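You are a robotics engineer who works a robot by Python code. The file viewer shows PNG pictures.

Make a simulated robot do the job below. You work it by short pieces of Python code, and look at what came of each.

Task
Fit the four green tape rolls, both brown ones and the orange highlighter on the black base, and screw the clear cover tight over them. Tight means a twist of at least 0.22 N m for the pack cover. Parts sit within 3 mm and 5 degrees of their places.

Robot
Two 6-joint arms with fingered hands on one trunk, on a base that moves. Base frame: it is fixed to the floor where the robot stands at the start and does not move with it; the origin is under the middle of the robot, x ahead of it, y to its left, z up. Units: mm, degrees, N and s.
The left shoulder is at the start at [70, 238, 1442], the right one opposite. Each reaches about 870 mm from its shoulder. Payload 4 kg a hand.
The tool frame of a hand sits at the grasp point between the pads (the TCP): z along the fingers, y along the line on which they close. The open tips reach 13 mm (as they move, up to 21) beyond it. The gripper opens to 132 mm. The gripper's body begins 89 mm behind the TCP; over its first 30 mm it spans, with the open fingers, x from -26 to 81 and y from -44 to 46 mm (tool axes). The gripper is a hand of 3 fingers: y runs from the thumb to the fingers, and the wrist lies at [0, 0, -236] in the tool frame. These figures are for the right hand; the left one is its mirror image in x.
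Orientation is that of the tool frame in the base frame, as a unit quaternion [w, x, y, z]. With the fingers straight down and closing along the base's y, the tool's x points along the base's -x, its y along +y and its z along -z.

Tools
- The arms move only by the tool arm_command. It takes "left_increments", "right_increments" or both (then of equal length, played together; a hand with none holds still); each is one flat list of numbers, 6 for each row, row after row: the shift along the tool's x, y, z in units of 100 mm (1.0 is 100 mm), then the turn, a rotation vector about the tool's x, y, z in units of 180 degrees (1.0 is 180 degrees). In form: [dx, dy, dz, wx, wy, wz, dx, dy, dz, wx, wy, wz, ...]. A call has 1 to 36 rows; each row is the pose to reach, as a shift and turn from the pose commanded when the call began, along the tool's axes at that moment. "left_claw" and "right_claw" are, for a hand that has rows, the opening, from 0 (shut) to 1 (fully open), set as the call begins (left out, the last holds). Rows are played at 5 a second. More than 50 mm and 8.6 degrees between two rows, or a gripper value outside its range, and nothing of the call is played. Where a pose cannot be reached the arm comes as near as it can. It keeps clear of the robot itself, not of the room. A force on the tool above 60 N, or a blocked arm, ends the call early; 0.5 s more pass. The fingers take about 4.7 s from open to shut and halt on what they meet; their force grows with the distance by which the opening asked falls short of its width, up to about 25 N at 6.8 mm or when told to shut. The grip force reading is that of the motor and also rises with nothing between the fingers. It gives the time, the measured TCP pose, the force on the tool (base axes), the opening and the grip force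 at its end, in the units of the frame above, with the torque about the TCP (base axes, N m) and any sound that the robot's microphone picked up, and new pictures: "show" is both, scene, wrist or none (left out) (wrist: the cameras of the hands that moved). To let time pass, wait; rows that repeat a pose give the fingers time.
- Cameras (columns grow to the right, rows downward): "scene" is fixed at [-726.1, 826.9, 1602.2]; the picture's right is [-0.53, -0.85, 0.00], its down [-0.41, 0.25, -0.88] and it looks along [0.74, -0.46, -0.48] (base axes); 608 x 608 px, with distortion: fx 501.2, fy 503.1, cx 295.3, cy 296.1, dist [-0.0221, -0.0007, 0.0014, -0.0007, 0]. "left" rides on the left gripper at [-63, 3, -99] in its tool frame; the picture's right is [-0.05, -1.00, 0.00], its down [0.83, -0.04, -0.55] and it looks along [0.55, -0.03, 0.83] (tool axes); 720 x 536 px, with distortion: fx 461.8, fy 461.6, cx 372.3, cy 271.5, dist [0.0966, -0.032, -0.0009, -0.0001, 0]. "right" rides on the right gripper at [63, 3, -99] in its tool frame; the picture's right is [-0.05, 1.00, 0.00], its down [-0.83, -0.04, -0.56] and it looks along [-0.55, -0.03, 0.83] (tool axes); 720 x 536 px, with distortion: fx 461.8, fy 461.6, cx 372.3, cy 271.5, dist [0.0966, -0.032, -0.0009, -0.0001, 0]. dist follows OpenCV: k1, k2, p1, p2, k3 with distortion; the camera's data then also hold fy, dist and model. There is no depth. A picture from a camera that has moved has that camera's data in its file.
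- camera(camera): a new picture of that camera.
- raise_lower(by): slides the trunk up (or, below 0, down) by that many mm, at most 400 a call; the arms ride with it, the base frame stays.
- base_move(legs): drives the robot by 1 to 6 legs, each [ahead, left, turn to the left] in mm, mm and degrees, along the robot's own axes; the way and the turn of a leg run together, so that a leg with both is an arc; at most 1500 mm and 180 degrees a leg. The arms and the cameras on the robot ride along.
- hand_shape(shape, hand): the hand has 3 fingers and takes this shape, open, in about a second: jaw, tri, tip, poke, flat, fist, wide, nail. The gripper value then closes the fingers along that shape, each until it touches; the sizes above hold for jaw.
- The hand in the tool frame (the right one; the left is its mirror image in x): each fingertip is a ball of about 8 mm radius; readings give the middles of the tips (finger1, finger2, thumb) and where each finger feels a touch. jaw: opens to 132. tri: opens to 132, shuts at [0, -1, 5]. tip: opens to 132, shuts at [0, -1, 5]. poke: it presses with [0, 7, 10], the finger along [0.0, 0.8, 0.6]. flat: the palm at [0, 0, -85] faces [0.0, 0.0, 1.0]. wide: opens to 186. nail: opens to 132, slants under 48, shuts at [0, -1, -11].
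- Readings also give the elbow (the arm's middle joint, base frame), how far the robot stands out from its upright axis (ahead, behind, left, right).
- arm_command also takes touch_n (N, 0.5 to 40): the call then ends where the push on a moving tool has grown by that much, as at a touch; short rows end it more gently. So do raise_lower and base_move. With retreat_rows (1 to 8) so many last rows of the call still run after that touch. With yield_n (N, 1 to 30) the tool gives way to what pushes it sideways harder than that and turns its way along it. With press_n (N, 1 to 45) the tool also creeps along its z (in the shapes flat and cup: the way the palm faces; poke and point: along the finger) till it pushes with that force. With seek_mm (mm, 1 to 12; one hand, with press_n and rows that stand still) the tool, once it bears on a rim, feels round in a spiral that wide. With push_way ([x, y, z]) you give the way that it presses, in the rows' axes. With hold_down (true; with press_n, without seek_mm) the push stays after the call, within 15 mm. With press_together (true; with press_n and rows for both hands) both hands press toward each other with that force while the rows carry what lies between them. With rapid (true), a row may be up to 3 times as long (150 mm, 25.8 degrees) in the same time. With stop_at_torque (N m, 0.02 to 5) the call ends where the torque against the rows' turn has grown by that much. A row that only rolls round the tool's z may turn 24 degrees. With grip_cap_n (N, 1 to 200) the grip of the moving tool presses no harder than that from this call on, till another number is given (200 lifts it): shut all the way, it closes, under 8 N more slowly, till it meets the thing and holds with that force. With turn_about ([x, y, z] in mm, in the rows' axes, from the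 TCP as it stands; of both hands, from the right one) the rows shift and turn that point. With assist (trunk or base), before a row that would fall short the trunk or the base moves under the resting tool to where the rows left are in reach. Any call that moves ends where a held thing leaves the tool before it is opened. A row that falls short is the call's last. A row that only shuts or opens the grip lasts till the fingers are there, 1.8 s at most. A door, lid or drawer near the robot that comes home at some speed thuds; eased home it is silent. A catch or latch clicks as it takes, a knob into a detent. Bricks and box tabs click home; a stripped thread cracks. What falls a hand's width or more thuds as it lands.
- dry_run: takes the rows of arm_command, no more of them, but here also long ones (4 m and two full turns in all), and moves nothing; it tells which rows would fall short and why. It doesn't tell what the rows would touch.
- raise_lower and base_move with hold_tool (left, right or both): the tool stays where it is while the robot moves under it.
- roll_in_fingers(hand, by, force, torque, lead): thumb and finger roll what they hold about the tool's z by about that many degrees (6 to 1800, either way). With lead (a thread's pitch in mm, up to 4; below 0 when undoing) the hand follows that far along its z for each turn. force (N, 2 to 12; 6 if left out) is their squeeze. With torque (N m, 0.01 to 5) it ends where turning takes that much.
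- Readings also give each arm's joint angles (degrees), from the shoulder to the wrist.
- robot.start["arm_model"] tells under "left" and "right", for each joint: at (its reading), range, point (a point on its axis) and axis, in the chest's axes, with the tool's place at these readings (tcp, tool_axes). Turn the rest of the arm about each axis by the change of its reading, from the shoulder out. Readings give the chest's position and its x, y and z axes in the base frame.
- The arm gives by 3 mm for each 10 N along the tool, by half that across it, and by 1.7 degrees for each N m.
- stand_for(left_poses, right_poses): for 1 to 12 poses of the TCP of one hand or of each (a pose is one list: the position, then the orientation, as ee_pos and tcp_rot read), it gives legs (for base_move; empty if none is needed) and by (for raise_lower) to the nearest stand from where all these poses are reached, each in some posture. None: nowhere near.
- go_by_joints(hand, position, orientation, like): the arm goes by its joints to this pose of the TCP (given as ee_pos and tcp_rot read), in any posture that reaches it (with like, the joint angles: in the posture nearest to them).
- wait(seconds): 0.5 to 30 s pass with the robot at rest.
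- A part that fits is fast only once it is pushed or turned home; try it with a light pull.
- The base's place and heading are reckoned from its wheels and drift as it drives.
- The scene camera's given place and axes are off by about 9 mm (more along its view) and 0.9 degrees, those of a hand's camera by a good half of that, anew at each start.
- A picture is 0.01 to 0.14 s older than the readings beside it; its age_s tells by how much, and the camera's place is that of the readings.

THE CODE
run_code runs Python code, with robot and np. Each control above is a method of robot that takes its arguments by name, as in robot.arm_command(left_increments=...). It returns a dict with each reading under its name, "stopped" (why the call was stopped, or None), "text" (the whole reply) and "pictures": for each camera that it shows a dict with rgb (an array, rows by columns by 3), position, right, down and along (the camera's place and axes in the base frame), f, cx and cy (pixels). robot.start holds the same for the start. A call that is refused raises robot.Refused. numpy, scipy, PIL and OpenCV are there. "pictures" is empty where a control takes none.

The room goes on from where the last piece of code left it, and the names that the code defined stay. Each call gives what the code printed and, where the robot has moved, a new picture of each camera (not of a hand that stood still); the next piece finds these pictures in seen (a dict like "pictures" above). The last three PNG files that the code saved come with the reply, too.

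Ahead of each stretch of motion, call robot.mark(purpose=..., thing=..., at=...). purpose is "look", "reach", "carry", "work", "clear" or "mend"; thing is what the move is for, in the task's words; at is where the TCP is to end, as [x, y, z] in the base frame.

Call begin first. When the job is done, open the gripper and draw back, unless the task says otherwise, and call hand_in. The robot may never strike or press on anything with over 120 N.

Request:
begin()

```text
The code runs in /workdir/runs/start0.
clock: 0.0
left_ee_pos: [423.6, 456.4, 1092.7]
left_tcp_rot: [-0.001, 0.0, 1.0, -0.001]
left_ft_force: [-0.6, -0.9, 0.4]
left_ft_torque: [-0.03, -0.02, 0.02]
left_grip_width: 131.7
left_finger_force: 0.2
left_shape: jaw
left_fingertips: [[-11.6, 74.0, 5.4], [12.0, 73.5, 4.8], [1.1, -74.6, 4.0]]
left_joint angles: [4.9, 57.1, 0.0, 106.7, 59.4, -103.6, 104.4]
left_elbow: [116.8, 504.8, 1271.4]
right_ee_pos: [544.0, -236.6, 1031.1]
right_tcp_rot: [-0.001, 0.0, 1.0, -0.001]
right_ft_force: [0.7, -0.2, 1.0]
right_ft_torque: [-0.02, -0.04, 0.01]
right_grip_width: 131.7
right_finger_force: 0.0
right_shape: jaw
right_fingertips: [[12.3, 74.4, 5.2], [-12.0, 73.9, 4.2], [-0.4, -74.3, 4.8]]
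right_joint angles: [26.7, 0.0, 0.0, 87.1, 0.0, -113.8, -90.0]
right_elbow: [240.7, -238.5, 1168.1]
trunk travel left (down, up): [-887.0, 53.0]
robot x, y, heading: [2.3, 2.0, 0.2]
stands out: [583.0, 235.0, 582.0, 322.0]
chest position: [2.4, 1.5, 1440.3]
chest axes: [[1.0, 0.0, -0.0024], [0.0, 1.0, -0.001], [0.0024, 0.001, 1.0]]
at 0 s; pictures: scene, right, left
```

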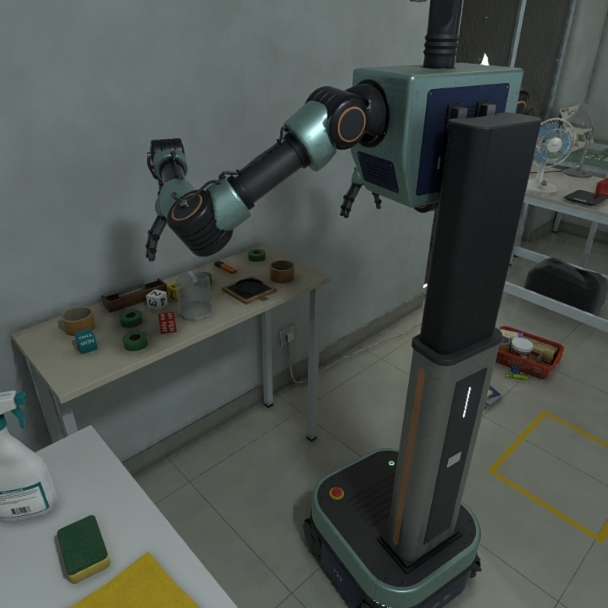

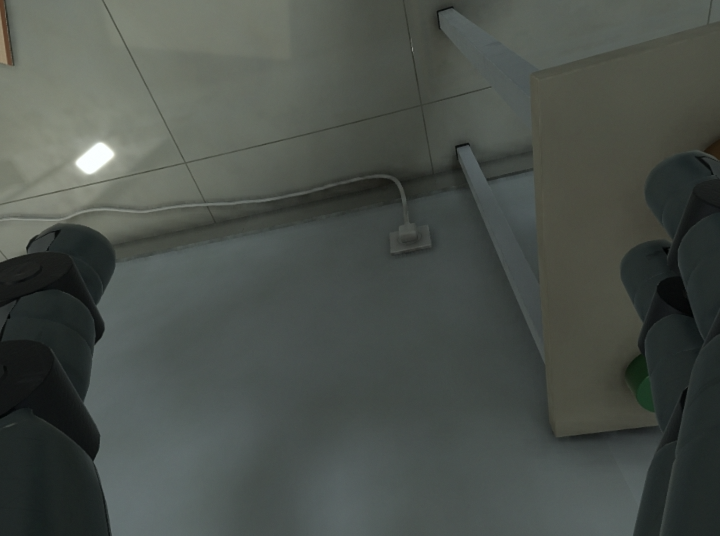

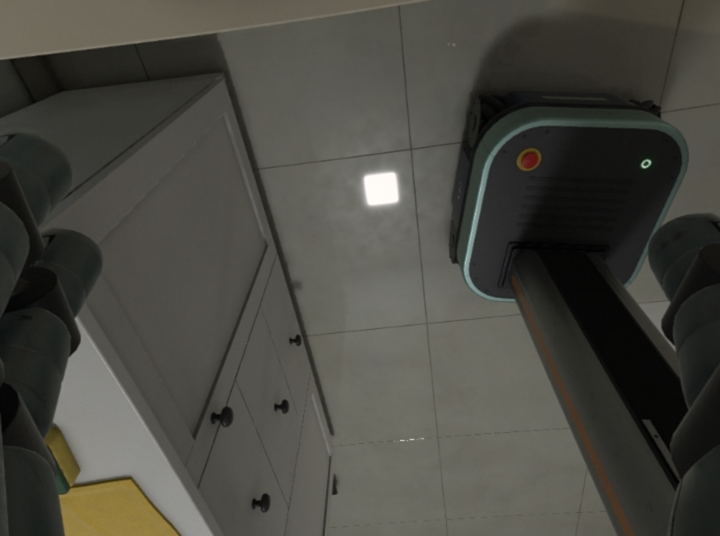

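```python
import cv2, os
from PIL import Image
print(robot.start.keys())
print(robot.start['text'])
print(robot.start['arm_model'])
P=robot.start['pictures']
for k in P: print(k,{a:b for a,b in P[k].items() if a!='rgb'})
ims=[robot.camera(camera='scene')['pictures']['scene']['rgb'].astype(float) for i in range(12)]
m=np.mean(ims,0)
sc_mean=m
c=cv2.resize(m[225:385,40:340].astype(np.float32),None,fx=5,fy=5,interpolation=cv2.INTER_CUBIC)
Image.fromarray(np.clip(c*1.4,0,255).astype(np.uint8)).save('sc.png')
print(os.listdir('.'))
```

```text
dict_keys(['stopped', 'text', 'clock', 'left_ee_pos', 'left_tcp_rot', 'left_ft_force', 'left_ft_torque', 'left_grip_width', 'left_finger_force', 'left_shape', 'left_fingertips', 'left_joint angles', 'left_elbow', 'right_ee_pos', 'right_tcp_rot', 'right_ft_force', 'right_ft_torque', 'right_grip_width', 'right_finger_force', 'right_shape', 'right_fingertips', 'right_joint angles', 'right_elbow', 'trunk travel left (down, up)', 'robot x, y, heading', 'stands out', 'chest position', 'chest axes', 'pictures', 'arm_model'])
clock: 0.0
left_ee_pos: [423.6, 456.4, 1092.7]
left_tcp_rot: [-0.001, 0.0, 1.0, -0.001]
left_ft_force: [-0.6, -0.9, 0.4]
left_ft_torque: [-0.03, -0.02, 0.02]
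left_grip_width: 131.7
left_finger_force: 0.2
left_shape: jaw
left_fingertips: [[-11.6, 74.0, 5.4], [12.0, 73.5, 4.8], [1.1, -74.6, 4.0]]
left_joint angles: [4.9, 57.1, 0.0, 106.7, 59.4, -103.6, 104.4]
left_elbow: [116.8, 504.8, 1271.4]
right_ee_pos: [544.0, -236.6, 1031.1]
right_tcp_rot: [-0.001, 0.0, 1.0, -0.001]
right_ft_force: [0.7, -0.2, 1.0]
right_ft_torque: [-0.02, -0.04, 0.01]
right_grip_width: 131.7
right_finger_force: 0.0
right_shape: jaw
right_fingertips: [[12.3, 74.4, 5.2], [-12.0, 73.9, 4.2], [-0.4, -74.3, 4.8]]
right_joint angles: [26.7, 0.0, 0.0, 87.1, 0.0, -113.8, -90.0]
right_elbow: [240.7, -238.5, 1168.1]
trunk travel left (down, up): [-887.0, 53.0]
robot x, y, heading: [2.3, 2.0, 0.2]
stands out: [583.0, 235.0, 582.0, 322.0]
chest position: [2.4, 1.5, 1440.3]
chest axes: [[1.0, 0.0, -0.0024], [0.0, 1.0, -0.001], [0.0024, 0.001, 1.0]]
{'left': {'at': [4.86, 57.09, 0.0, 106.68, 59.42, -103.61, 104.36], 'range': [[-66.0, 170.0], [-23.0, 147.0], [0.0, 0.0], [2.0, 144.0], [-164.0, 164.0], [-115.0, 115.0], [-172.0, 172.0]], 'point': [[66.6, 166.5, 0.8], [66.6, 236.3, 0.8], [71.1, 317.0, -51.1], [111.5, 505.5, -169.8], [216.4, 505.3, -160.5], [418.2, 453.5, -109.3], [418.4, 453.6, -164.3]], 'axis': [[0.0, -1.0, -0.001], [0.9962, -0.0001, 0.0871], [0.0, 0.0, 0.0], [0.0731, -0.5425, -0.8369], [-0.9407, 0.2412, -0.2385], [-0.248, -0.9688, -0.0017], [-0.0036, -0.0008, 1.0]], 'slides': [False, False, False, False, False, False, False], 'tcp': [419.1, 453.7, -345.6], 'tool_axes': [[-1.0, 0.0001, -0.0036], [0.0001, 1.0, 0.0008], [0.0036, 0.0008, -1.0]]}, 'right': {'at': [26.73, -0.02, 0.0, 87.09, -0.04, -113.75, -90.05], 'range': [[-66.0, 170.0], [-23.0, 147.0], [0.0, 0.0], [2.0, 144.0], [-164.0, 164.0], [-115.0, 115.0], [-172.0, 172.0]], 'point': [[66.6, -169.3, 0.4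], [66.6, -239.1, 0.4], [110.0, -239.0, -85.4], [238.1, -238.7, -272.1], [342.5, -238.7, -258.4], [538.6, -238.8, -171.3], [538.8, -238.7, -226.3]], 'axis': [[0.0, -1.0, -0.001], [-0.8921, 0.0004, -0.4519], [0.0, 0.0, 0.0], [0.0002, -1.0, -0.0013], [0.9138, -0.0004, 0.4061], [-0.0001, -1.0, -0.0006], [0.0036, 0.0006, -1.0]], 'slides': [False, False, False, False, False, False, False], 'tcp': [539.4, -238.6, -407.6], 'tool_axes': [[-1.0, -0.0007, -0.0037], [-0.0007, 1.0, 0.0006], [0.0036, 0.0006, -1.0]]}}
scene {'position': array([-726.1,  826.9, 1602.2]), 'right': array([-0.5274, -0.8496,  0.    ]), 'down': array([-0.409 ,  0.2538, -0.8765]), 'along': array([ 0.7448, -0.4623, -0.4813]), 'f': 501.2, 'cx': 295.3, 'cy': 296.1, 'fy': 503.1, 'dist': array([-0.0221, -0.0007,  0.0014, -0.0007,  0.    ]), 'model': 'radial', 'age_s': 0.035}
right {'position': array([ 482.8, -233.1, 1129.7]), 'right': array([ 0.051 ,  0.9987, -0.0028]), 'down': array([ 0.8314, -0.0409,  0.554 ]), 'along': array([ 0.5532, -0.0305, -0.8325]), 'f': 461.8, 'cx': 372.3, 'cy': 271.5, 'fy': 461.6, 'dist': array([ 0.0966, -0.032 , -0.0009, -0.0001,  0.    ]), 'model': 'radial', 'age_s': 0.026}
left {'position': array([ 487.6,  459.2, 1190.2]), 'right': array([ 0.0504, -0.9988,  0.0013]), 'down': array([-0.83  , -0.0412,  0.5563]), 'along': array([-0.5555, -0.0291, -0.831 ]), 'f': 461.8, 'cx': 372.3, 'cy': 271.5, 'fy': 461.6, 'dist': array([ 0.0966, -0.032 , -0.0009, -0.0001,  0.    ]), 'model': 'radial', 'age_s': 0.025}
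['now.json', '.link', '.new', '.mark', 'sc.png', '.shown', 'printed.txt', 'pics']
at 0 s; pictures: sc.png
```

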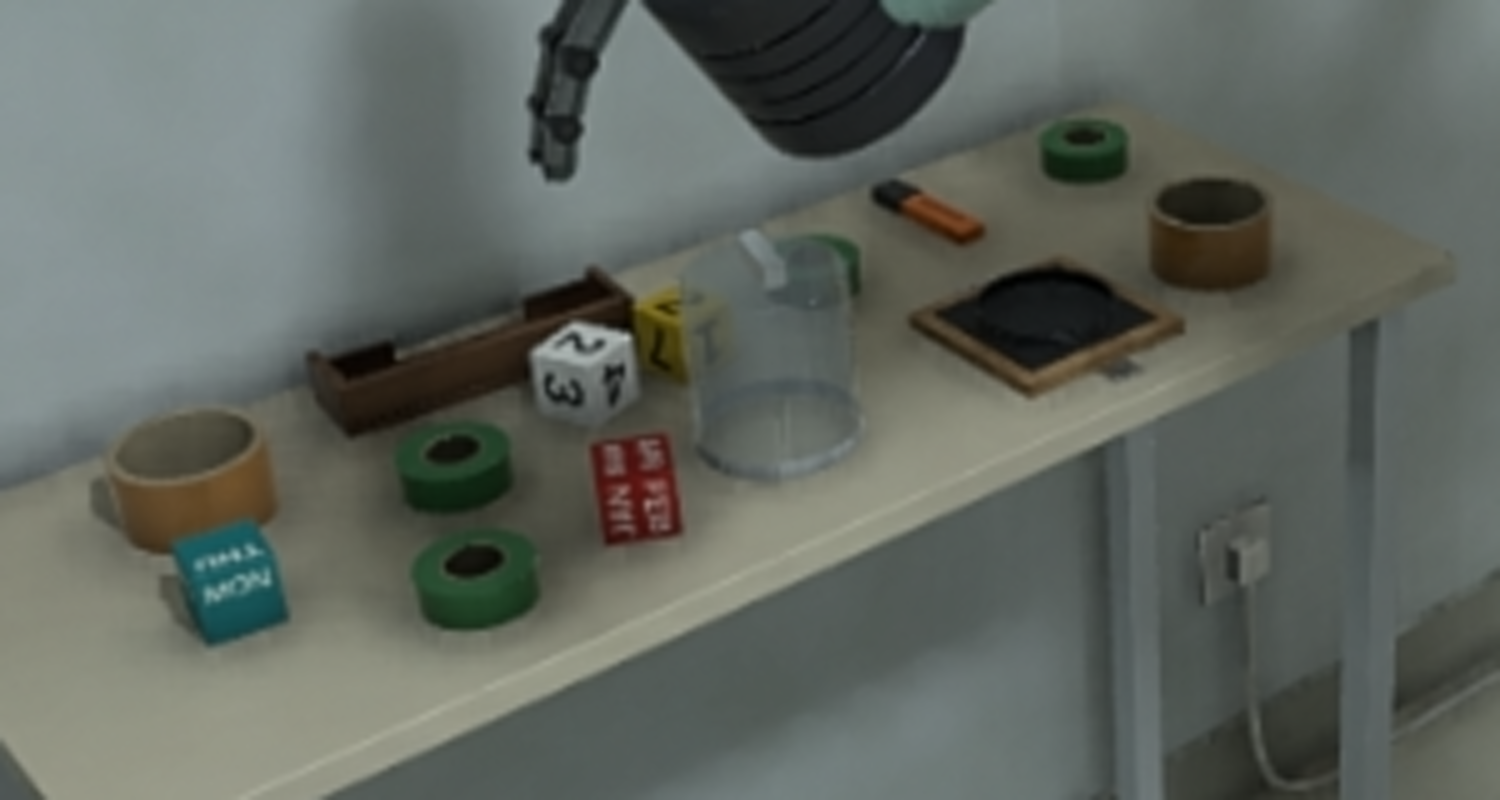

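```python
from scipy.spatial.transform import Rotation as Rot, Slerp
from scipy.optimize import least_squares
np.set_printoptions(precision=2,suppress=True,linewidth=150)
def KD(c): return np.array([[c['f'],0,c['cx']],[0,c.get('fy',c['f']),c['cy']],[0,0,1.]]),np.array(c['dist'],float)
def camR(c):
    R=np.array([c['right'],c['down'],c['along']],float).T
    U,_,V=np.linalg.svd(R); return U@V
def ray(c,uv):
    K,D=KD(c); p=cv2.undistortPoints(np.array(uv,float).reshape(-1,1,2),K,D).reshape(-1,2)
    d=np.c_[p,np.ones(len(p))]@camR(c).T
    d/=np.linalg.norm(d,axis=1)[:,None]
    return d if np.ndim(uv)>1 else d[0]
def onz(c,uv,z):
    d=ray(c,uv); o=np.array(c['position'],float)
    return o+d*((z-o[2])/d[...,2])[...,None]
def proj(c,X):
    K,D=KD(c); Y=(np.array(X,float).reshape(-1,3)-c['position'])@camR(c)
    p=cv2.projectPoints(Y.reshape(-1,1,3),np.zeros(3),np.zeros(3),K,D)[0].reshape(-1,2)
    return p if np.ndim(X)>1 else p[0]
def tri(*obs):
    A=np.zeros((3,3));b=np.zeros(3)
    for c,uv in obs:
        d=ray(c,uv);M=np.eye(3)-np.outer(d,d);A+=M;b+=M@c['position']
    X=np.linalg.solve(A,b)
    return X,[np.round(proj(c,X)-uv,1) for c,uv in obs]
def crop(img,x0,y0,x1,y1,s,name,gain=1.4,grid=20):
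    a=np.clip(cv2.resize(np.asarray(img)[y0:y1,x0:x1].astype(np.float32),None,fx=s,fy=s,interpolation=cv2.INTER_CUBIC)*gain,0,255).astype(np.uint8).copy()
    if grid:
        for x in range((x0//grid+1)*grid,x1,grid):
            X=int((x-x0+.5)*s); cv2.line(a,(X,0),(X,8),(255,255,0),1); cv2.putText(a,str(x),(X-12,20),0,.38,(255,255,0),1)
        for y in range((y0//grid+1)*grid,y1,grid):
            Y=int((y-y0+.5)*s); cv2.line(a,(0,Y),(8,Y),(255,255,0),1); cv2.putText(a,str(y),(10,Y+4),0,.38,(255,255,0),1)
    Image.fromarray(a).save(name); return a
S0=P['scene'];R0=P['right'];L0=P['left']
cs=lambda x,y:np.array([40+(x+.5)/5-.5,225+(y+.5)/5-.5])
print(tri((S0,cs(1452,256)),(R0,(533,73))))
print(tri((S0,cs(1115,103)),(R0,(558,437))))
for z in (740,750,760):
    print(z,onz(R0,[(533,73),(558,437),(719,25)],z),onz(L0,[(0,58),(400,5)],z))
crop(R0['rgb'],480,0,720,480,2,'a.png')
crop(sc_mean,0,200,380,480,4,'b.png')
```

```text
(array([ 558.2 , -126.25,  804.35]), [array([2.6, 1.2]), array([ 9.9, 11.7])])
(array([934.87, -51.3 , 801.85]), [array([0.6, 1.2]), array([2.2, 5.1])])
740 [[ 564.08 -114.11  740.  ]
 [1009.82  -21.31  740.  ]
 [ 542.05   11.83  740.  ]] [[390.8  773.64 740.  ]
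 [453.37 433.88 740.  ]]
750 [[ 561.99 -117.16  750.  ]
 [ 996.3   -26.74  750.  ]
 [ 540.53    5.55  750.  ]] [[392.95 766.66 750.  ]
 [454.13 434.44 750.  ]]
760 [[ 559.91 -120.22  760.  ]
 [ 982.77  -32.18  760.  ]
 [ 539.01   -0.74  760.  ]] [[395.1  759.67 760.  ]
 [454.89 435.01 760.  ]]
at 0 s; pictures: a.png, b.png
```

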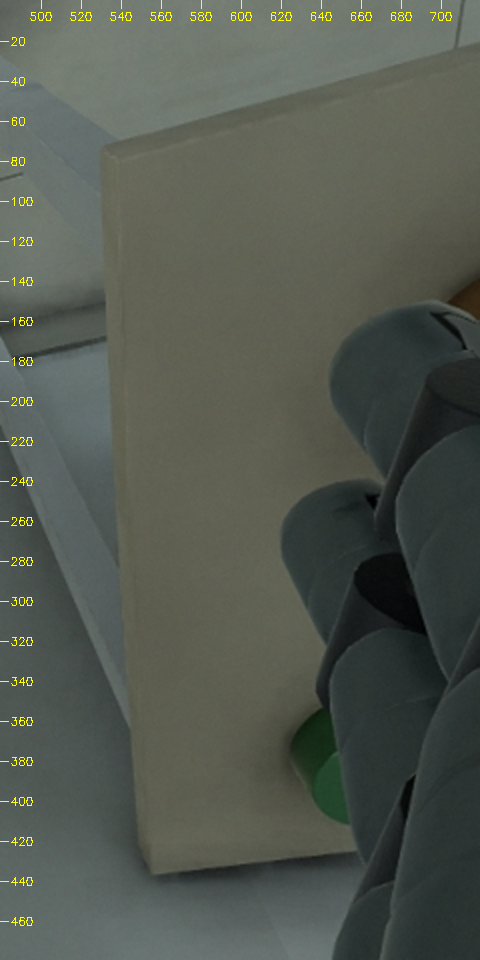

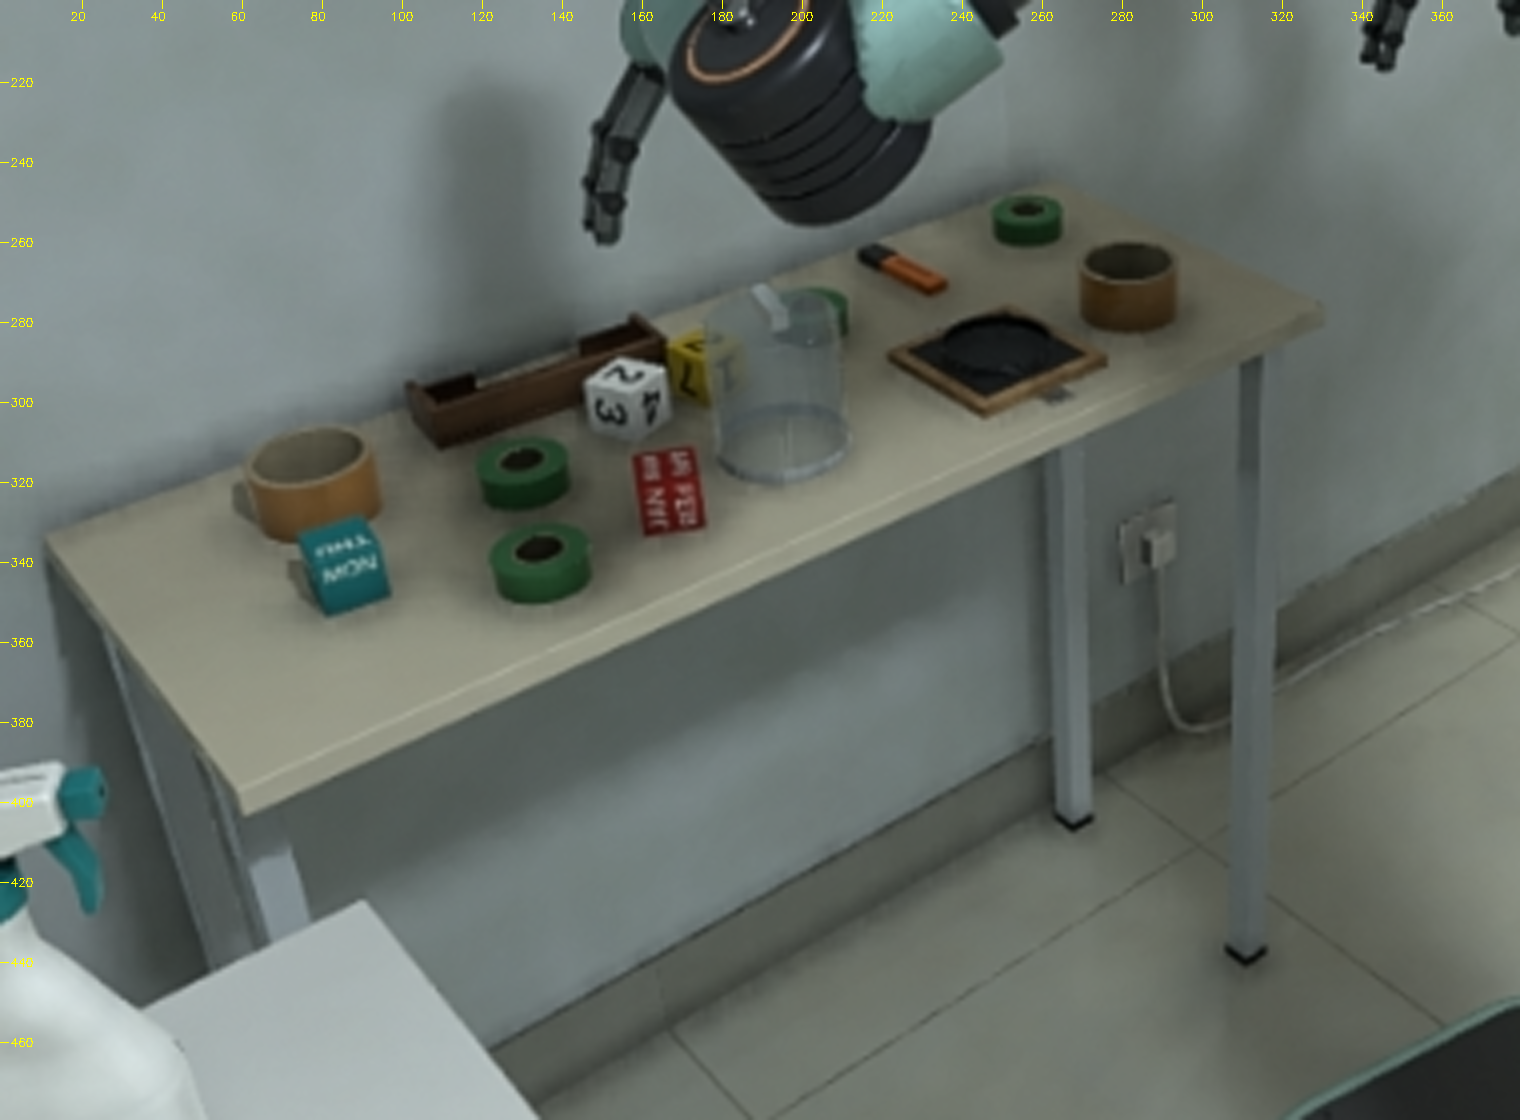

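```python
cb=lambda x,y:np.array([(x+.5)/4-.5,200+(y+.5)/4-.5])
print('feet',tri((S0,cb(1246,958)),(R0,(446,12))),tri((S0,cb(1074,824)),(R0,(463,147))))
print(onz(S0,[cb(1246,958),cb(1074,824)],0),onz(R0,[(446,12),(463,147)],0))
print(proj(S0,[[544-12,-236.6+74,1026],[544+12,-236.6+74,1026],[544,-236.6-74,1026],[423.6-12,456.4+74,1088],[423.6+12,456.4+74,1088]]))
Z=800
pts=dict(b1=(1128,262,50),b2=(308,455,50),g1=(1027,208,25),g2=(812,302,25),g3=(522,459,25),g4=(539,548,25),base=(997,345,10),cover=(783,443,0),hlcap=(868,255,10),hlend=(940,284,10),red=(668,492,20),teal=(343,565,20),white=(627,398,20),yel=(700,367,20),c1=(1324,304,0),c2=(1055,183,0),c3=(45,538,0),c4=(243,795,0),tray1=(425,415,10),tray2=(650,345,10))
for k,(x,y,h) in pts.items(): print(k,onz(S0,cb(x,y),Z+h))
crop(sc_mean,130,160,400,280,5,'b.png',gain=1.8)
```

```text
feet (array([593.59, -82.94,  17.46]), [array([1.9, 0.5]), array([3. , 3.2])]) (array([877.53, -28.53,  17.25]), [array([1.8, 0.9]), array([2.6, 3. ])])
[[615.21 -87.44   0.  ]
 [904.99 -33.51   0.  ]] [[589.23 -87.09   0.  ]
 [875.88 -32.14   0.  ]]
[[348.34 217.81]
 [344.03 215.72]
 [380.1  209.14]
 [153.88 259.54]
 [150.85 256.13]]
b1 [654.46  26.48 850.  ]
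b2 [688.57 706.72 850.  ]
g1 [855.87  20.93 825.  ]
g2 [775.8  275.17 825.  ]
g3 [643.23 565.43 825.  ]
g4 [515.04 589.45 825.  ]
base [644.51 162.47 810.  ]
cover [602.56 374.21 800.  ]
hlcap [868.98 181.95 810.  ]
hlend [777.65 151.9  810.  ]
red [547.21 484.96 820.  ]
teal [574.19 711.16 820.  ]
white [702.67 465.12 820.  ]
yel [721.99 397.02 820.  ]
c1 [ 577.59 -131.74  800.  ]
c2 [947.4  -58.76 800.  ]
c3 [760.67 888.38 800.  ]
c4 [379.44 814.02 800.  ]
tray1 [779.63 607.49 810.  ]
tray2 [801.16 414.1  810.  ]
at 0 s; pictures: b.png
```

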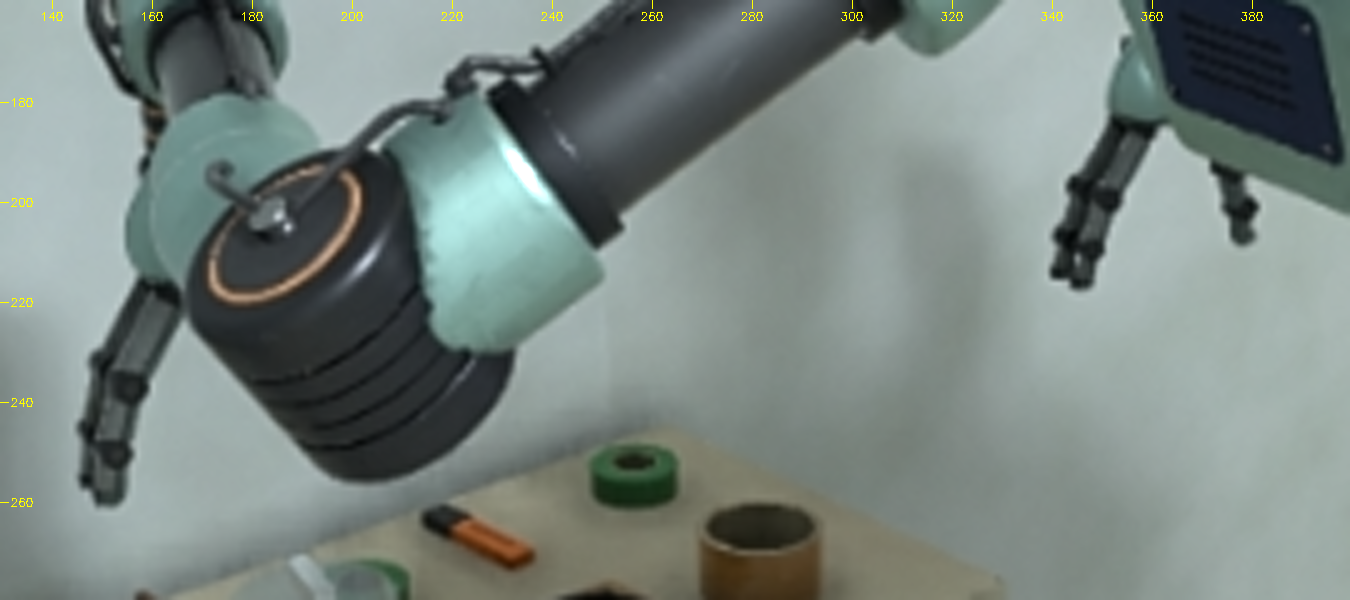

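```python
def adj(c,w,t=(0,0,0)):
    R=camR(c)@Rot.from_rotvec(np.radians(w)).as_matrix(); d=dict(c); d.update(right=R[:,0],down=R[:,1],along=R[:,2],position=np.array(c['position'])+camR(c)@np.array(t,float)); return d
X=np.array([[532,-162.6,1026],[556,-162.6,1026],[544,-310.6,1026],[411.6,530.4,1088],[589.2,-87.1,0],[875.9,-32.1,0]])
U=np.array([[345.8,214.8],[341.6,212.8],[378,206],[151.4,257.5],cb(1246,958),cb(1074,824)])
r=least_squares(lambda p:np.r_[((proj(adj(S0,p[:3],p[3:]),X)-U)*np.array([1,1,1,1,.3,.3])[:,None]).ravel()/.5,p[:3]/.6,p[3:]/6],np.zeros(6))
print(r.x,r.fun); S1=adj(S0,r.x[:3],r.x[3:])
print(tri((S1,cb(1324,304)),(R0,(538,78))),tri((S1,cb(1055,183)),(R0,(557,436))))
Z=800
for k,(x,y,h) in pts.items(): print(k,onz(S1,cb(x,y),Z+h))
print('cab corner top',tri((S1,cb(363,900)),(L0,(45,215))),onz(S1,[cb(363,900),(237,607)],900))
print('cab floor',onz(L0,[(224,75),(277,255),(333,445)],0))
print('base',onz(L0,[(480,110),(660,110),(452,260),(560,95)],150))
AM=robot.start['arm_model']
def fk(side,q,links=False):
    m=AM[side];R=np.eye(3);t=np.zeros(3);L=[]
    for i in range(7):
        a=np.array(m['axis'][i]);p=np.array(m['point'][i]);L.append(R@p+t)
        if np.linalg.norm(a)<.1: continue
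        Ri=Rot.from_rotvec(a/np.linalg.norm(a)*np.radians(q[i]-m['at'][i])).as_matrix()
        t=t+R@(p-Ri@p);R=R@Ri
    out=(R@np.array(m['tcp'])+t,R@np.array(m['tool_axes']).T)
    return out+(np.array(L),) if links else out
def ik(side,p,R,q0,chest,cR):
    m=AM[side];idx=[0,1,3,4,5,6];rg=np.array(m['range'])[idx]
    pc=cR.T@(np.array(p)-chest);Rc=cR.T@R
    def f(x):
        q=np.zeros(7);q[idx]=x;a,b=fk(side,q)
        return np.r_[a-pc,200*Rot.from_matrix(b.T@Rc).as_rotvec()]
    r=least_squares(f,np.clip(np.array(q0,float)[idx],rg[:,0]+.01,rg[:,1]-.01),bounds=(rg[:,0],rg[:,1]))
    q=np.zeros(7);q[idx]=r.x;return q,np.linalg.norm(r.fun)
def Rdown(yaw): return Rot.from_euler('z',yaw,degrees=True).as_matrix()@np.diag([-1.,1,-1])
def q2R(q): return Rot.from_quat([q[1],q[2],q[3],q[0]]).as_matrix()
def R2q(R): q=Rot.from_matrix(R).as_quat(); return [float(q[3]),float(q[0]),float(q[1]),float(q[2])]
```

```text
[-0.43  0.27  0.11 -0.39 -3.12 -0.14] [ 0.32  0.13  0.09 -0.07 -0.59  0.22 -0.1  -0.39  0.72  0.22  0.43  0.27 -0.71  0.45  0.19 -0.06 -0.52 -0.02]
(array([ 555.91, -127.49,  798.26]), [array([0.2, 0.1]), array([0.9, 1.1])]) (array([924.92, -56.08, 798.38]), [array([-0.3, -0.6]), array([-1. , -2.5])])
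b1 [630.49  31.21 850.  ]
b2 [671.48 702.87 850.  ]
g1 [827.25  25.87 825.  ]
g2 [752.14 276.18 825.  ]
g3 [625.76 563.17 825.  ]
g4 [500.3  587.33 825.  ]
base [622.78 164.94 810.  ]
cover [584.07 374.06 800.  ]
hlcap [842.2  184.22 810.  ]
hlend [752.76 154.58 810.  ]
red [530.81 483.75 820.  ]
teal [559.68 707.79 820.  ]
white [682.89 463.81 820.  ]
yel [701.02 396.48 820.  ]
c1 [ 554.3  -125.23  800.  ]
c2 [915.91 -52.56 800.  ]
c3 [744.61 882.72 800.  ]
c4 [369.27 810.87 800.  ]
tray1 [759.89 604.38 810.  ]
tray2 [778.72 413.2  810.  ]
cab corner top (array([261.84, 764.94, 777.9 ]), [array([1.5, 0.3]), array([-4.6, -0.8])]) [[ 118.75  776.41  900.  ]
 [-352.45  686.68  900.  ]]
cab floor [[  233.65   796.4      0.  ]
 [ -262.51   707.56     0.  ]
 [-1166.32   534.51     0.  ]]
base [[ 224.74  210.72  150.  ]
 [ 235.93 -168.77  150.  ]
 [-160.53  212.93  150.  ]
 [ 260.48   48.85  150.  ]]
at 0 s; pictures: none, as the robot has not moved
```

```python
TH=11.2
A2=np.array([[np.cos(np.radians(TH)),-np.sin(np.radians(TH))],[np.sin(np.radians(TH)),np.cos(np.radians(TH))]])
uv=lambda p:np.array(p)[...,:2]@A2
xy=lambda u,v:A2@np.array([u,v],float)
crop(R0['rgb'],200,130,560,280,4,'a.png',gain=2)
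print('skirt',uv(onz(R0,[(215,226),(435,177),(525,156)],0)))
print('bottle',uv(onz(S1,(25,500),780)))
def stand_chest(cu,cv,h,H):
    return np.r_[xy(cu,cv),H],Rot.from_euler('z',TH+h,degrees=True).as_matrix()
T=dict(g1=(816.5,-135),g2=(791,125),g3=(723,431),g4=(605,479),b1=(624.5,-92),b2=(795,559),base=(643,41),cover=(645,254),hl=(840,15))
def zr(name,ch,cR,yaw):
    ok=[]
    for z in range(760,1120,10):
        q,e=ik('left',np.r_[xy(*T[name]),z],Rdown(yaw),[25,10,0,70,0,-95,-90],ch,cR)
        if e<.5: ok.append(z)
    return (ok[0],ok[-1]) if ok else None
for st in [(166,-56,-25,1400),(150,-30,-30,1400),(170,110,-25,1400)]:
    ch,cR=stand_chest(*st); print(st,{k:zr(k,ch,cR,180) for k in T})
```

```text
skirt [[ 908.   -889.29]
 [ 912.59 -281.22]
 [ 914.43  -56.85]]
bottle [292.66 885.84]
(166, -56, -25, 1400) {'g1': (860, 1080), 'g2': (760, 1040), 'g3': (770, 940), 'g4': (760, 850), 'b1': (760, 970), 'b2': (1100, 1110), 'base': (760, 960), 'cover': (760, 920), 'hl': (810, 1050)}
(150, -30, -30, 1400) {'g1': (870, 1080), 'g2': (760, 1070), 'g3': (760, 910), 'g4': (760, 840), 'b1': (760, 960), 'b2': (1050, 1110), 'base': (760, 970), 'cover': (760, 900), 'hl': (810, 1050)}
(170, 110, -25, 1400) {'g1': None, 'g2': (760, 1010), 'g3': (760, 990), 'g4': (760, 860), 'b1': (760, 780), 'b2': (820, 1060), 'base': (760, 980), 'cover': (760, 1010), 'hl': (900, 1110)}
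at 0 s; pictures: a.png
```

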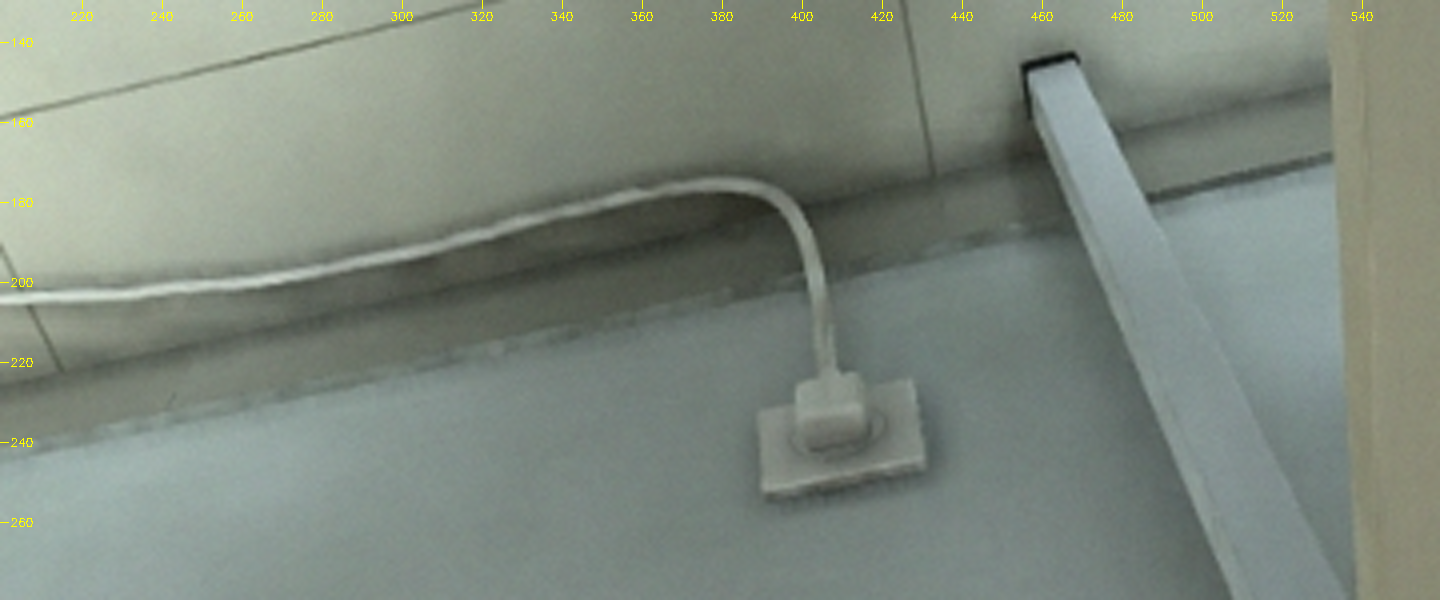

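```python
E=np.radians(np.linspace(12,144,400))
CA=320.5+315.6*np.cos(E)+29.9*np.sin(E); CP=30.5+315.6*np.sin(E)-29.9*np.cos(E); DD=np.hypot(CA,CP)
def quick(side,cu,cv,h,H,p,zdir=(0,0,-1)):
    s=1 if side=='left' else -1
    c,sn=np.cos(np.radians(h)),np.sin(np.radians(h))
    w=np.array(p,float)-236*np.array(zdir)
    du,dv=w[0]-cu,w[1]-cv
    a=c*du+sn*dv-69; l=s*(-sn*du+c*dv)-238; dz=w[2]-H
    za=c*zdir[0]+sn*zdir[1]; zl=s*(-sn*zdir[0]+c*zdir[1])
    d=np.sqrt(a*a+l*l+dz*dz)
    e=np.interp(-d,-DD,E);ca=np.interp(e,E,CA);cp=np.interp(e,E,CP)
    j2=np.arcsin(np.clip(l/ca,-1,1))
    j1=np.arctan2(a,-dz)-np.arctan2(cp,ca*np.cos(j2))
    fa,fl,fd=np.sin(e),np.cos(e)*np.sin(j2),np.cos(e)*np.cos(j2)
    Fa=fa*np.cos(j1)+fd*np.sin(j1); Fz=fa*np.sin(j1)-fd*np.cos(j1)
    j6=np.degrees(np.arccos(np.clip(Fa*za+fl*zl+Fz*zdir[2],-1,1)))
    j2=np.degrees(j2)
    marg=np.minimum.reduce([(DD[0]-d-4)/3,j2+23,(75-j2)/3,115-j6])
    return marg,np.degrees(j1),j2,np.degrees(e),j6
print(quick('left',2,2,0,1441,(423.6,456.4,1092.7)),quick('right',2,2,0,1441,(544,-236.6,1031)))
G=np.meshgrid(np.arange(60,300,10.),np.arange(-200,340,10.),np.arange(-40,41,5.),np.arange(1300,1495,10.),indexing='ij')
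def best(side,req,freeH=False):
    ms=[]
    for grp in req:
        m=np.minimum.reduce([quick(side,*G,(*T[n],z))[0] for n,z in grp]); ms.append(m)
    if not freeH:
        m=np.minimum.reduce(ms); i=np.unravel_index(m.argmax(),m.shape); return round(m[i],1),[g[i] for g in G]
    m=np.minimum.reduce([x.max(3) for x in ms]); i=np.unravel_index(m.argmax(),m.shape)
    return round(m[i],1),[g[i][0] for g in G[:3]],[G[3][i][x[i].argmax()] for x in ms]
pk=lambda n,z0=820,z1=900:[(n,z0),(n,z1)]
for nm,side,req in [('L all1','left',[pk('g1'),pk('g2'),pk('g3'),pk('g4'),pk('b1',840,965),pk('base',830,965)]),
 ('L g234','left',[pk('g2'),pk('g3'),pk('g4',820,930),pk('base',830,930)]),
 ('L g234 b2','left',[pk('g2'),pk('g3'),pk('g4',820,930),pk('b2',840,930),pk('base',830,970)]),
 ('L g1 b1','left',[pk('g1'),pk('b1',840,965),pk('base',830,965)]),
 ('L b2 hl cover','left',[pk('b2',840),pk('hl'),pk('base',890,970),pk('cover',910,1000),pk('base',920,1055)]),
 ('R g1 b1 hl','right',[pk('g1'),pk('hl'),pk('b1',840,965),pk('base',830,965)]),
 ('R g1 g2 b1 hl','right',[pk('g1'),pk('g2'),pk('hl'),pk('b1',840,965),pk('base',830,965)]),
 ('R b1 hl cover','right',[pk('hl'),pk('b1',840,965),pk('cover',910,1000),pk('base',920,1055)]),
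 ('R cover','right',[pk('cover',910,1055),pk('base',920,1055)]),
 ('L cover','left',[pk('cover',910,1055),pk('base',920,1055)])]:
    print(nm,best(side,req),best(side,req,True))
```

```text
(np.float64(6.122033351147429), np.float64(4.983587011261078), np.float64(56.63389994655771), np.float64(106.57841483360696), np.float64(103.86247092037631)) (np.float64(1.5086959742795898), np.float64(26.780822378187594), np.float64(0.09330039422815897), np.float64(86.71047740443747), np.float64(113.49130402572041))
L all1 (np.float64(3.0), [np.float64(280.0), np.float64(-90.0), np.float64(-40.0), np.float64(1490.0)]) (np.float64(4.1), [np.float64(170.0), np.float64(-70.0), np.float64(-20.0)], [np.float64(1300.0), np.float64(1390.0), np.float64(1410.0), np.float64(1480.0), np.float64(1490.0), np.float64(1490.0)])
L g234 (np.float64(3.9), [np.float64(240.0), np.float64(-30.0), np.float64(-10.0), np.float64(1490.0)]) (np.float64(8.8), [np.float64(120.0), np.float64(40.0), np.float64(-15.0)], [np.float64(1300.0), np.float64(1370.0), np.float64(1490.0), np.float64(1470.0)])
L g234 b2 (np.float64(2.0), [np.float64(220.0), np.float64(250.0), np.float64(-40.0), np.float64(1490.0)]) (np.float64(6.9), [np.float64(140.0), np.float64(310.0), np.float64(-40.0)], [np.float64(1300.0), np.float64(1490.0), np.float64(1490.0), np.float64(1480.0), np.float64(1410.0)])
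L g1 b1 (np.float64(13.4), [np.float64(270.0), np.float64(-70.0), np.float64(-40.0), np.float64(1490.0)]) (np.float64(14.9), [np.float64(230.0), np.float64(-70.0), np.float64(-35.0)], [np.float64(1420.0), np.float64(1490.0), np.float64(1490.0)])
L b2 hl cover (np.float64(1.5), [np.float64(260.0), np.float64(90.0), np.float64(-35.0), np.float64(1490.0)]) (np.float64(3.7), [np.float64(190.0), np.float64(240.0), np.float64(-40.0)], [np.float64(1490.0), np.float64(1300.0), np.float64(1490.0), np.float64(1490.0), np.float64(1490.0)])
R g1 b1 hl (np.float64(13.5), [np.float64(290.0), np.float64(110.0), np.float64(25.0), np.float64(1490.0)]) (np.float64(14.9), [np.float64(290.0), np.float64(220.0), np.float64(5.0)], [np.float64(1420.0), np.float64(1410.0), np.float64(1490.0), np.float64(1490.0)])
R g1 g2 b1 hl (np.float64(13.5), [np.float64(290.0), np.float64(110.0), np.float64(25.0), np.float64(1490.0)]) (np.float64(14.8), [np.float64(250.0), np.float64(90.0), np.float64(25.0)], [np.float64(1480.0), np.float64(1440.0), np.float64(1430.0), np.float64(1490.0), np.float64(1490.0)])
R b1 hl cover (np.float64(4.7), [np.float64(210.0), np.float64(70.0), np.float64(40.0), np.float64(1490.0)]) (np.float64(7.8), [np.float64(160.0), np.float64(290.0), np.float64(15.0)], [np.float64(1300.0), np.float64(1490.0), np.float64(1490.0), np.float64(1490.0)])
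R cover (np.float64(8.4), [np.float64(60.0), np.float64(330.0), np.float64(10.0), np.float64(1490.0)]) (np.float64(8.4), [np.float64(60.0), np.float64(330.0), np.float64(10.0)], [np.float64(1490.0), np.float64(1490.0)])
L cover (np.float64(9.0), [np.float64(70.0), np.float64(-60.0), np.float64(-5.0), np.float64(1490.0)]) (np.float64(9.3), [np.float64(60.0), np.float64(-80.0), np.float64(-5.0)], [np.float64(1480.0), np.float64(1490.0)])
at 0 s; pictures: none, as the robot has not moved
```

```python
G=np.meshgrid(np.arange(100,340,5.),np.arange(-200,340,5.),np.arange(-50,11,2.5),np.array([1440.,1460,1475,1490.]),indexing='ij')
LEG=uv([589.2,-87.1]);print(LEG)
def legclear(cu,cv,h):
    c,s=np.cos(np.radians(h)),np.sin(np.radians(h));du,dv=LEG[0]-cu,LEG[1]-cv
    a=np.abs(c*du+s*dv);l=np.abs(-s*du+c*dv)
    return np.hypot(np.maximum(a-190,0),np.maximum(l-150,0))-80-25
def best2(req,n=4):
    ms={f'{nm}{z}':quick('left',*G,(*T[nm],z))[0] for grp in req for nm,z in grp}
    m=np.minimum.reduce(list(ms.values()));m=np.where(legclear(*G[:3])>50,m,-99)
    for k in range(4):
        mm=m[...,k];i=np.unravel_index(mm.argmax(),mm.shape)+(k,)
        print(round(m[i],1),[float(g[i]) for g in G],{a:round(float(b[i]),1) for a,b in ms.items()})
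best2([pk('g1'),pk('g2'),pk('g3'),pk('g4'),pk('b1',840,965),pk('base',830,965)])
print()
best2([pk('b2',840,920),pk('hl'),pk('base',890,970)])
print()
best2([pk('g4'),pk('g3'),pk('g2'),pk('b1',840,965),pk('b2',840,920),pk('base',830,970)])
print()
best2([pk('hl'),pk('base',890,970),pk('cover',910,1000),pk('base',920,1055)])
```

```text
[ 561.06 -199.88]
-0.4 [185.0, -90.0, -40.0, 1440.0] {'g1820': 11.1, 'g1900': 19.3, 'g2820': 10.7, 'g2900': 5.9, 'g3820': -0.4, 'g3900': -0.1, 'g4820': 6.4, 'g4900': -0.4, 'b1840': 22.2, 'b1965': 6.7, 'base830': 14.1, 'base965': 0.8}
1.2 [170.0, -25.0, -50.0, 1460.0] {'g1820': 5.2, 'g1900': 17.4, 'g2820': 10.2, 'g2900': 4.7, 'g3820': 1.8, 'g3900': 1.2, 'g4820': 8.8, 'g4900': 3.2, 'b1840': 21.0, 'b1965': 12.1, 'base830': 14.2, 'base965': 1.3}
2.8 [215.0, -40.0, -50.0, 1475.0] {'g1820': 13.3, 'g1900': 17.7, 'g2820': 10.3, 'g2900': 4.1, 'g3820': 2.9, 'g3900': 2.8, 'g4820': 6.8, 'g4900': 6.0, 'b1840': 22.4, 'b1965': 14.5, 'base830': 15.5, 'base965': 3.5}
3.5 [225.0, -25.0, -50.0, 1490.0] {'g1820': 10.1, 'g1900': 18.7, 'g2820': 11.6, 'g2900': 6.2, 'g3820': 3.8, 'g3900': 3.5, 'g4820': 7.5, 'g4900': 6.7, 'b1840': 23.6, 'b1965': 15.8, 'base830': 17.1, 'base965': 8.6}

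2.8 [250.0, 35.0, -25.0, 1440.0] {'b2840': 2.9, 'b2920': 2.8, 'hl820': 8.2, 'hl900': 22.2, 'base890': 8.2, 'base970': 2.9}
2.8 [250.0, 60.0, -27.5, 1460.0] {'b2840': 3.6, 'b2920': 2.9, 'hl820': 3.7, 'hl900': 19.9, 'base890': 8.0, 'base970': 2.8}
2.8 [255.0, 70.0, -30.0, 1475.0] {'b2840': 3.4, 'b2920': 2.8, 'hl820': 3.0, 'hl900': 19.8, 'base890': 9.4, 'base970': 4.5}
3.6 [330.0, 60.0, -50.0, 1490.0] {'b2840': 4.2, 'b2920': 3.6, 'hl820': 19.4, 'hl900': 17.5, 'base890': 20.2, 'base970': 18.6}

-2.4 [140.0, 180.0, -32.5, 1440.0] {'g4820': 8.8, 'g4900': -2.4, 'g3820': 12.2, 'g3900': 8.3, 'g2820': -2.2, 'g2900': 12.6, 'b1840': -2.1, 'b1965': -1.4, 'b2840': 1.2, 'b2920': 6.2, 'base830': 13.1, 'base970': 9.2}
-0.9 [155.0, 180.0, -35.0, 1460.0] {'g4820': 9.3, 'g4900': -0.9, 'g3820': 11.9, 'g3900': 7.5, 'g2820': -0.1, 'g2900': 15.7, 'b1840': -0.9, 'b1965': -0.3, 'b2840': 1.6, 'b2920': 5.3, 'base830': 14.5, 'base970': 10.9}
0.5 [195.0, 220.0, -42.5, 1475.0] {'g4820': 10.5, 'g4900': 0.5, 'g3820': 11.2, 'g3900': 5.1, 'g2820': 8.0, 'g2900': 21.1, 'b1840': 0.6, 'b1965': 0.8, 'b2840': 7.8, 'b2920': 0.7, 'base830': 14.8, 'base970': 10.8}
2.1 [195.0, 195.0, -42.5, 1490.0] {'g4820': 10.7, 'g4900': 2.1, 'g3820': 11.2, 'g3900': 5.3, 'g2820': 7.4, 'g2900': 20.3, 'b1840': 3.0, 'b1965': 2.2, 'b2840': 6.8, 'b2920': 2.4, 'base830': 17.0, 'base970': 13.9}

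-3.6 [260.0, 295.0, -50.0, 1440.0] {'hl820': -3.6, 'hl900': 11.2, 'base890': 5.5, 'base970': 1.3, 'cover910': 18.7, 'cover1000': 2.6, 'base920': 4.0, 'base1055': -3.6}
-1.9 [265.0, 260.0, -50.0, 1460.0] {'hl820': -0.1, 'hl900': 15.7, 'base890': 7.8, 'base970': 3.5, 'cover910': 19.8, 'cover1000': 13.0, 'base920': 6.3, 'base1055': -1.9}
-0.3 [290.0, 150.0, -47.5, 1475.0] {'hl820': 16.4, 'hl900': 21.5, 'base890': 11.8, 'base970': 7.2, 'cover910': 13.9, 'cover1000': 0.0, 'base920': 10.3, 'base1055': -0.3}
2.2 [300.0, 150.0, -50.0, 1490.0] {'hl820': 16.8, 'hl900': 20.8, 'base890': 13.3, 'base970': 9.2, 'cover910': 14.7, 'cover1000': 3.3, 'base920': 11.9, 'base1055': 2.2}
at 0 s; pictures: none, as the robot has not moved
```

```python
G=np.meshgrid(np.arange(60,300,5.),np.arange(-100,340,5.),np.arange(-40,41,2.5),np.array([1400.,1440,1465,1490.]),indexing='ij')
def best2(side,req,extra=None):
    ms={f'{nm}{z}':quick(side,*G,(*T[nm],z))[0] for grp in req for nm,z in grp}
    m=np.minimum.reduce(list(ms.values()));m=np.where(legclear(*G[:3])>70,m,-99)
    if extra is not None: m=np.where(extra,m,-99)
    for k in range(4):
        mm=m[...,k];i=np.unravel_index(mm.argmax(),mm.shape)+(k,)
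        print(round(m[i],1),[float(g[i]) for g in G],{a:round(float(b[i]),1) for a,b in ms.items()})
    print()
hr=np.radians(G[2])
best2('right',[pk('g1'),pk('g2'),pk('base',830,920)],G[0]+544*np.cos(hr)+237*np.sin(hr)<790)
best2('left',[pk('g4',820,930),pk('g3',820,930),pk('b2',840,930),pk('base',880,970)])
best2('left',[pk('g4',820,930),pk('g3',820,930),pk('b2',840,930),pk('base',880,990),pk('cover',990,1000)])
best2('right',[pk('hl'),pk('b1',840,965),pk('cover',910,1000),pk('base',920,1055)])
best2('right',[pk('hl'),pk('b1',840,965),pk('base',890,970)])
```

```text
10.8 [190.0, 200.0, 22.5, 1400.0] {'g1820': 11.4, 'g1900': 10.9, 'g2820': 19.7, 'g2900': 15.8, 'base830': 19.4, 'base920': 10.8}
11.8 [195.0, 130.0, 27.5, 1440.0] {'g1820': 12.3, 'g1900': 11.8, 'g2820': 12.1, 'g2900': 22.5, 'base830': 22.2, 'base920': 14.3}
10.8 [200.0, 110.0, 32.5, 1465.0] {'g1820': 11.9, 'g1900': 10.8, 'g2820': 10.8, 'g2900': 22.1, 'base830': 21.7, 'base920': 19.8}
10.0 [220.0, 55.0, 40.0, 1490.0] {'g1820': 13.5, 'g1900': 10.0, 'g2820': 10.3, 'g2900': 21.7, 'base830': 22.6, 'base920': 21.5}

4.7 [110.0, 320.0, -35.0, 1400.0] {'g4820': 13.0, 'g4930': 4.7, 'g3820': 15.7, 'g3930': 12.5, 'b2840': 11.2, 'b2930': 7.8, 'base880': 4.8, 'base970': 4.7}
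5.6 [120.0, 295.0, -35.0, 1440.0] {'g4820': 13.5, 'g4930': 5.6, 'g3820': 15.7, 'g3930': 12.2, 'b2840': 7.1, 'b2930': 8.2, 'base880': 5.8, 'base970': 5.8}
6.2 [140.0, 300.0, -37.5, 1465.0] {'g4820': 14.0, 'g4930': 6.2, 'g3820': 15.6, 'g3930': 11.5, 'b2840': 8.5, 'b2930': 7.3, 'base880': 6.6, 'base970': 6.4}
6.8 [155.0, 300.0, -40.0, 1490.0] {'g4820': 14.5, 'g4930': 7.0, 'g3820': 15.4, 'g3930': 11.0, 'b2840': 7.6, 'b2930': 6.8, 'base880': 7.0, 'base970': 7.9}

-1.8 [60.0, 320.0, -40.0, 1400.0] {'g4820': 10.3, 'g4930': -1.4, 'g3820': 13.7, 'g3930': 9.9, 'b2840': 2.1, 'b2930': 7.0, 'base880': 1.7, 'base990': 13.8, 'cover990': -0.3, 'cover1000': -1.8}
2.4 [90.0, 310.0, -40.0, 1440.0] {'g4820': 12.0, 'g4930': 2.4, 'g3820': 14.3, 'g3930': 10.2, 'b2840': 2.4, 'b2930': 7.0, 'base880': 3.2, 'base990': 12.7, 'cover990': 4.3, 'cover1000': 2.7}
4.9 [125.0, 310.0, -40.0, 1465.0] {'g4820': 13.4, 'g4930': 5.1, 'g3820': 15.0, 'g3930': 10.7, 'b2840': 6.4, 'b2930': 6.8, 'base880': 4.9, 'base990': 9.5, 'cover990': 6.6, 'cover1000': 4.9}
6.8 [155.0, 300.0, -40.0, 1490.0] {'g4820': 14.5, 'g4930': 7.0, 'g3820': 15.4, 'g3930': 11.0, 'b2840': 7.6, 'b2930': 6.8, 'base880': 7.0, 'base990': 7.3, 'cover990': 10.0, 'cover1000': 8.3}

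-2.8 [200.0, 325.0, 10.0, 1400.0] {'hl820': -1.2, 'hl900': 11.9, 'b1840': 10.1, 'b1965': -2.5, 'cover910': 4.4, 'cover1000': -2.8, 'base920': 13.4, 'base1055': -1.4}
-0.9 [185.0, 230.0, 20.0, 1440.0] {'hl820': -0.9, 'hl900': 14.0, 'b1840': 11.7, 'b1965': -0.9, 'cover910': 5.3, 'cover1000': 0.4, 'base920': 17.5, 'base1055': 0.5}
1.5 [170.0, 80.0, 37.5, 1465.0] {'hl820': 2.1, 'hl900': 16.3, 'b1840': 13.5, 'b1965': 1.5, 'cover910': 10.8, 'cover1000': 7.9, 'base920': 18.9, 'base1055': 1.5}
4.7 [210.0, 70.0, 40.0, 1490.0] {'hl820': 7.5, 'hl900': 16.0, 'b1840': 15.1, 'b1965': 4.7, 'cover910': 8.7, 'cover1000': 4.7, 'base920': 20.1, 'base1055': 4.8}

2.1 [235.0, 330.0, 5.0, 1400.0] {'hl820': 3.2, 'hl900': 16.6, 'b1840': 11.5, 'b1965': 2.1, 'base890': 14.6, 'base970': 2.6}
8.2 [295.0, 15.0, 40.0, 1440.0] {'hl820': 19.7, 'hl900': 18.3, 'b1840': 19.8, 'b1965': 13.1, 'base890': 13.2, 'base970': 8.2}
12.5 [295.0, 40.0, 37.5, 1465.0] {'hl820': 20.1, 'hl900': 18.7, 'b1840': 19.5, 'b1965': 13.0, 'base890': 16.0, 'base970': 12.5}
15.3 [275.0, 15.0, 40.0, 1490.0] {'hl820': 18.3, 'hl900': 18.9, 'b1840': 20.2, 'b1965': 15.3, 'base890': 18.3, 'base970': 15.3}
at 0 s; pictures: none, as the robot has not moved
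```

```python
LOG=[]
def shot(cam,n=6,tag=None):
    rs=[robot.camera(camera=cam) for i in range(n)]
    c=dict(rs[-1]['pictures'][cam]); c['rgb']=np.mean([r['pictures'][cam]['rgb'].astype(np.float32) for r in rs],0)
    c['read']={k:v for k,v in rs[-1].items() if k!='pictures'}; c['last']={k:v for k,v in LAST.items() if k!='pictures'}; c['tag']=tag; c['cam']=cam; LOG.append(c); return c
def save(c,name,s=2,gain=1.5): 
    h,w=c['rgb'].shape[:2]; return crop(c['rgb'],0,0,w,h,s,name,gain,40)
print('bottle top',[ (z,uv(onz(S1,(8,393),z))) for z in (1000,1030,1060)])
robot.mark(purpose='reach',thing='green tape roll',at=[752,276,822])
LAST=robot.base_move(legs=[[0,15,32]])
print(LAST['text'])
c1=shot('right',tag='over1'); save(c1,'a.png'); print(c1['read'])
```

```text
bottle top [(1000, array([335.48, 845.9 ])), (1030, array([291.55, 851.14])), (1060, array([247.62, 856.38]))]
clock: 2.2
left_ee_pos: [115.5, 625.1, 1092.0]
left_tcp_rot: [0.0, -0.276, 0.961, -0.002]
left_ft_force: [-0.3, -0.1, 0.1]
left_ft_torque: [-0.01, 0.03, -0.03]
left_grip_width: 131.7
left_finger_force: 0.1
left_shape: jaw
left_fingertips: [[-11.6, 74.0, 5.4], [12.0, 73.5, 4.8], [1.1, -74.6, 4.0]]
left_joint angles: [5.0, 56.9, 0.0, 106.6, 59.4, -103.7, 104.3]
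left_elbow: [-178.3, 504.4, 1271.0]
right_ee_pos: [584.5, 101.9, 1031.1]
right_tcp_rot: [0.0, -0.278, 0.961, -0.001]
right_ft_force: [-0.8, 0.2, 0.6]
right_ft_torque: [0.02, 0.0, 0.0]
right_grip_width: 131.7
right_finger_force: 0.2
right_shape: jaw
right_fingertips: [[12.3, 74.4, 5.2], [-12.0, 73.9, 4.2], [-0.4, -74.3, 4.8]]
right_joint angles: [26.7, 0.0, 0.0, 87.1, -0.1, -113.8, -90.1]
right_elbow: [325.1, -58.8, 1172.6]
trunk travel left (down, up): [-887.0, 53.0]
robot x, y, heading: [-4.2, 15.1, 32.0]
stands out: [583.0, 252.0, 581.0, 323.0]
chest position: [-0.3, 16.2, 1440.6]
chest axes: [[0.8472, 0.5313, -0.0026], [-0.5313, 0.8472, -0.0004], [0.002, 0.0017, 1.0]]
{'stopped': None, 'text': 'taken', 'taken': ''}
at 2 s; pictures: scene, right, left, a.png
```

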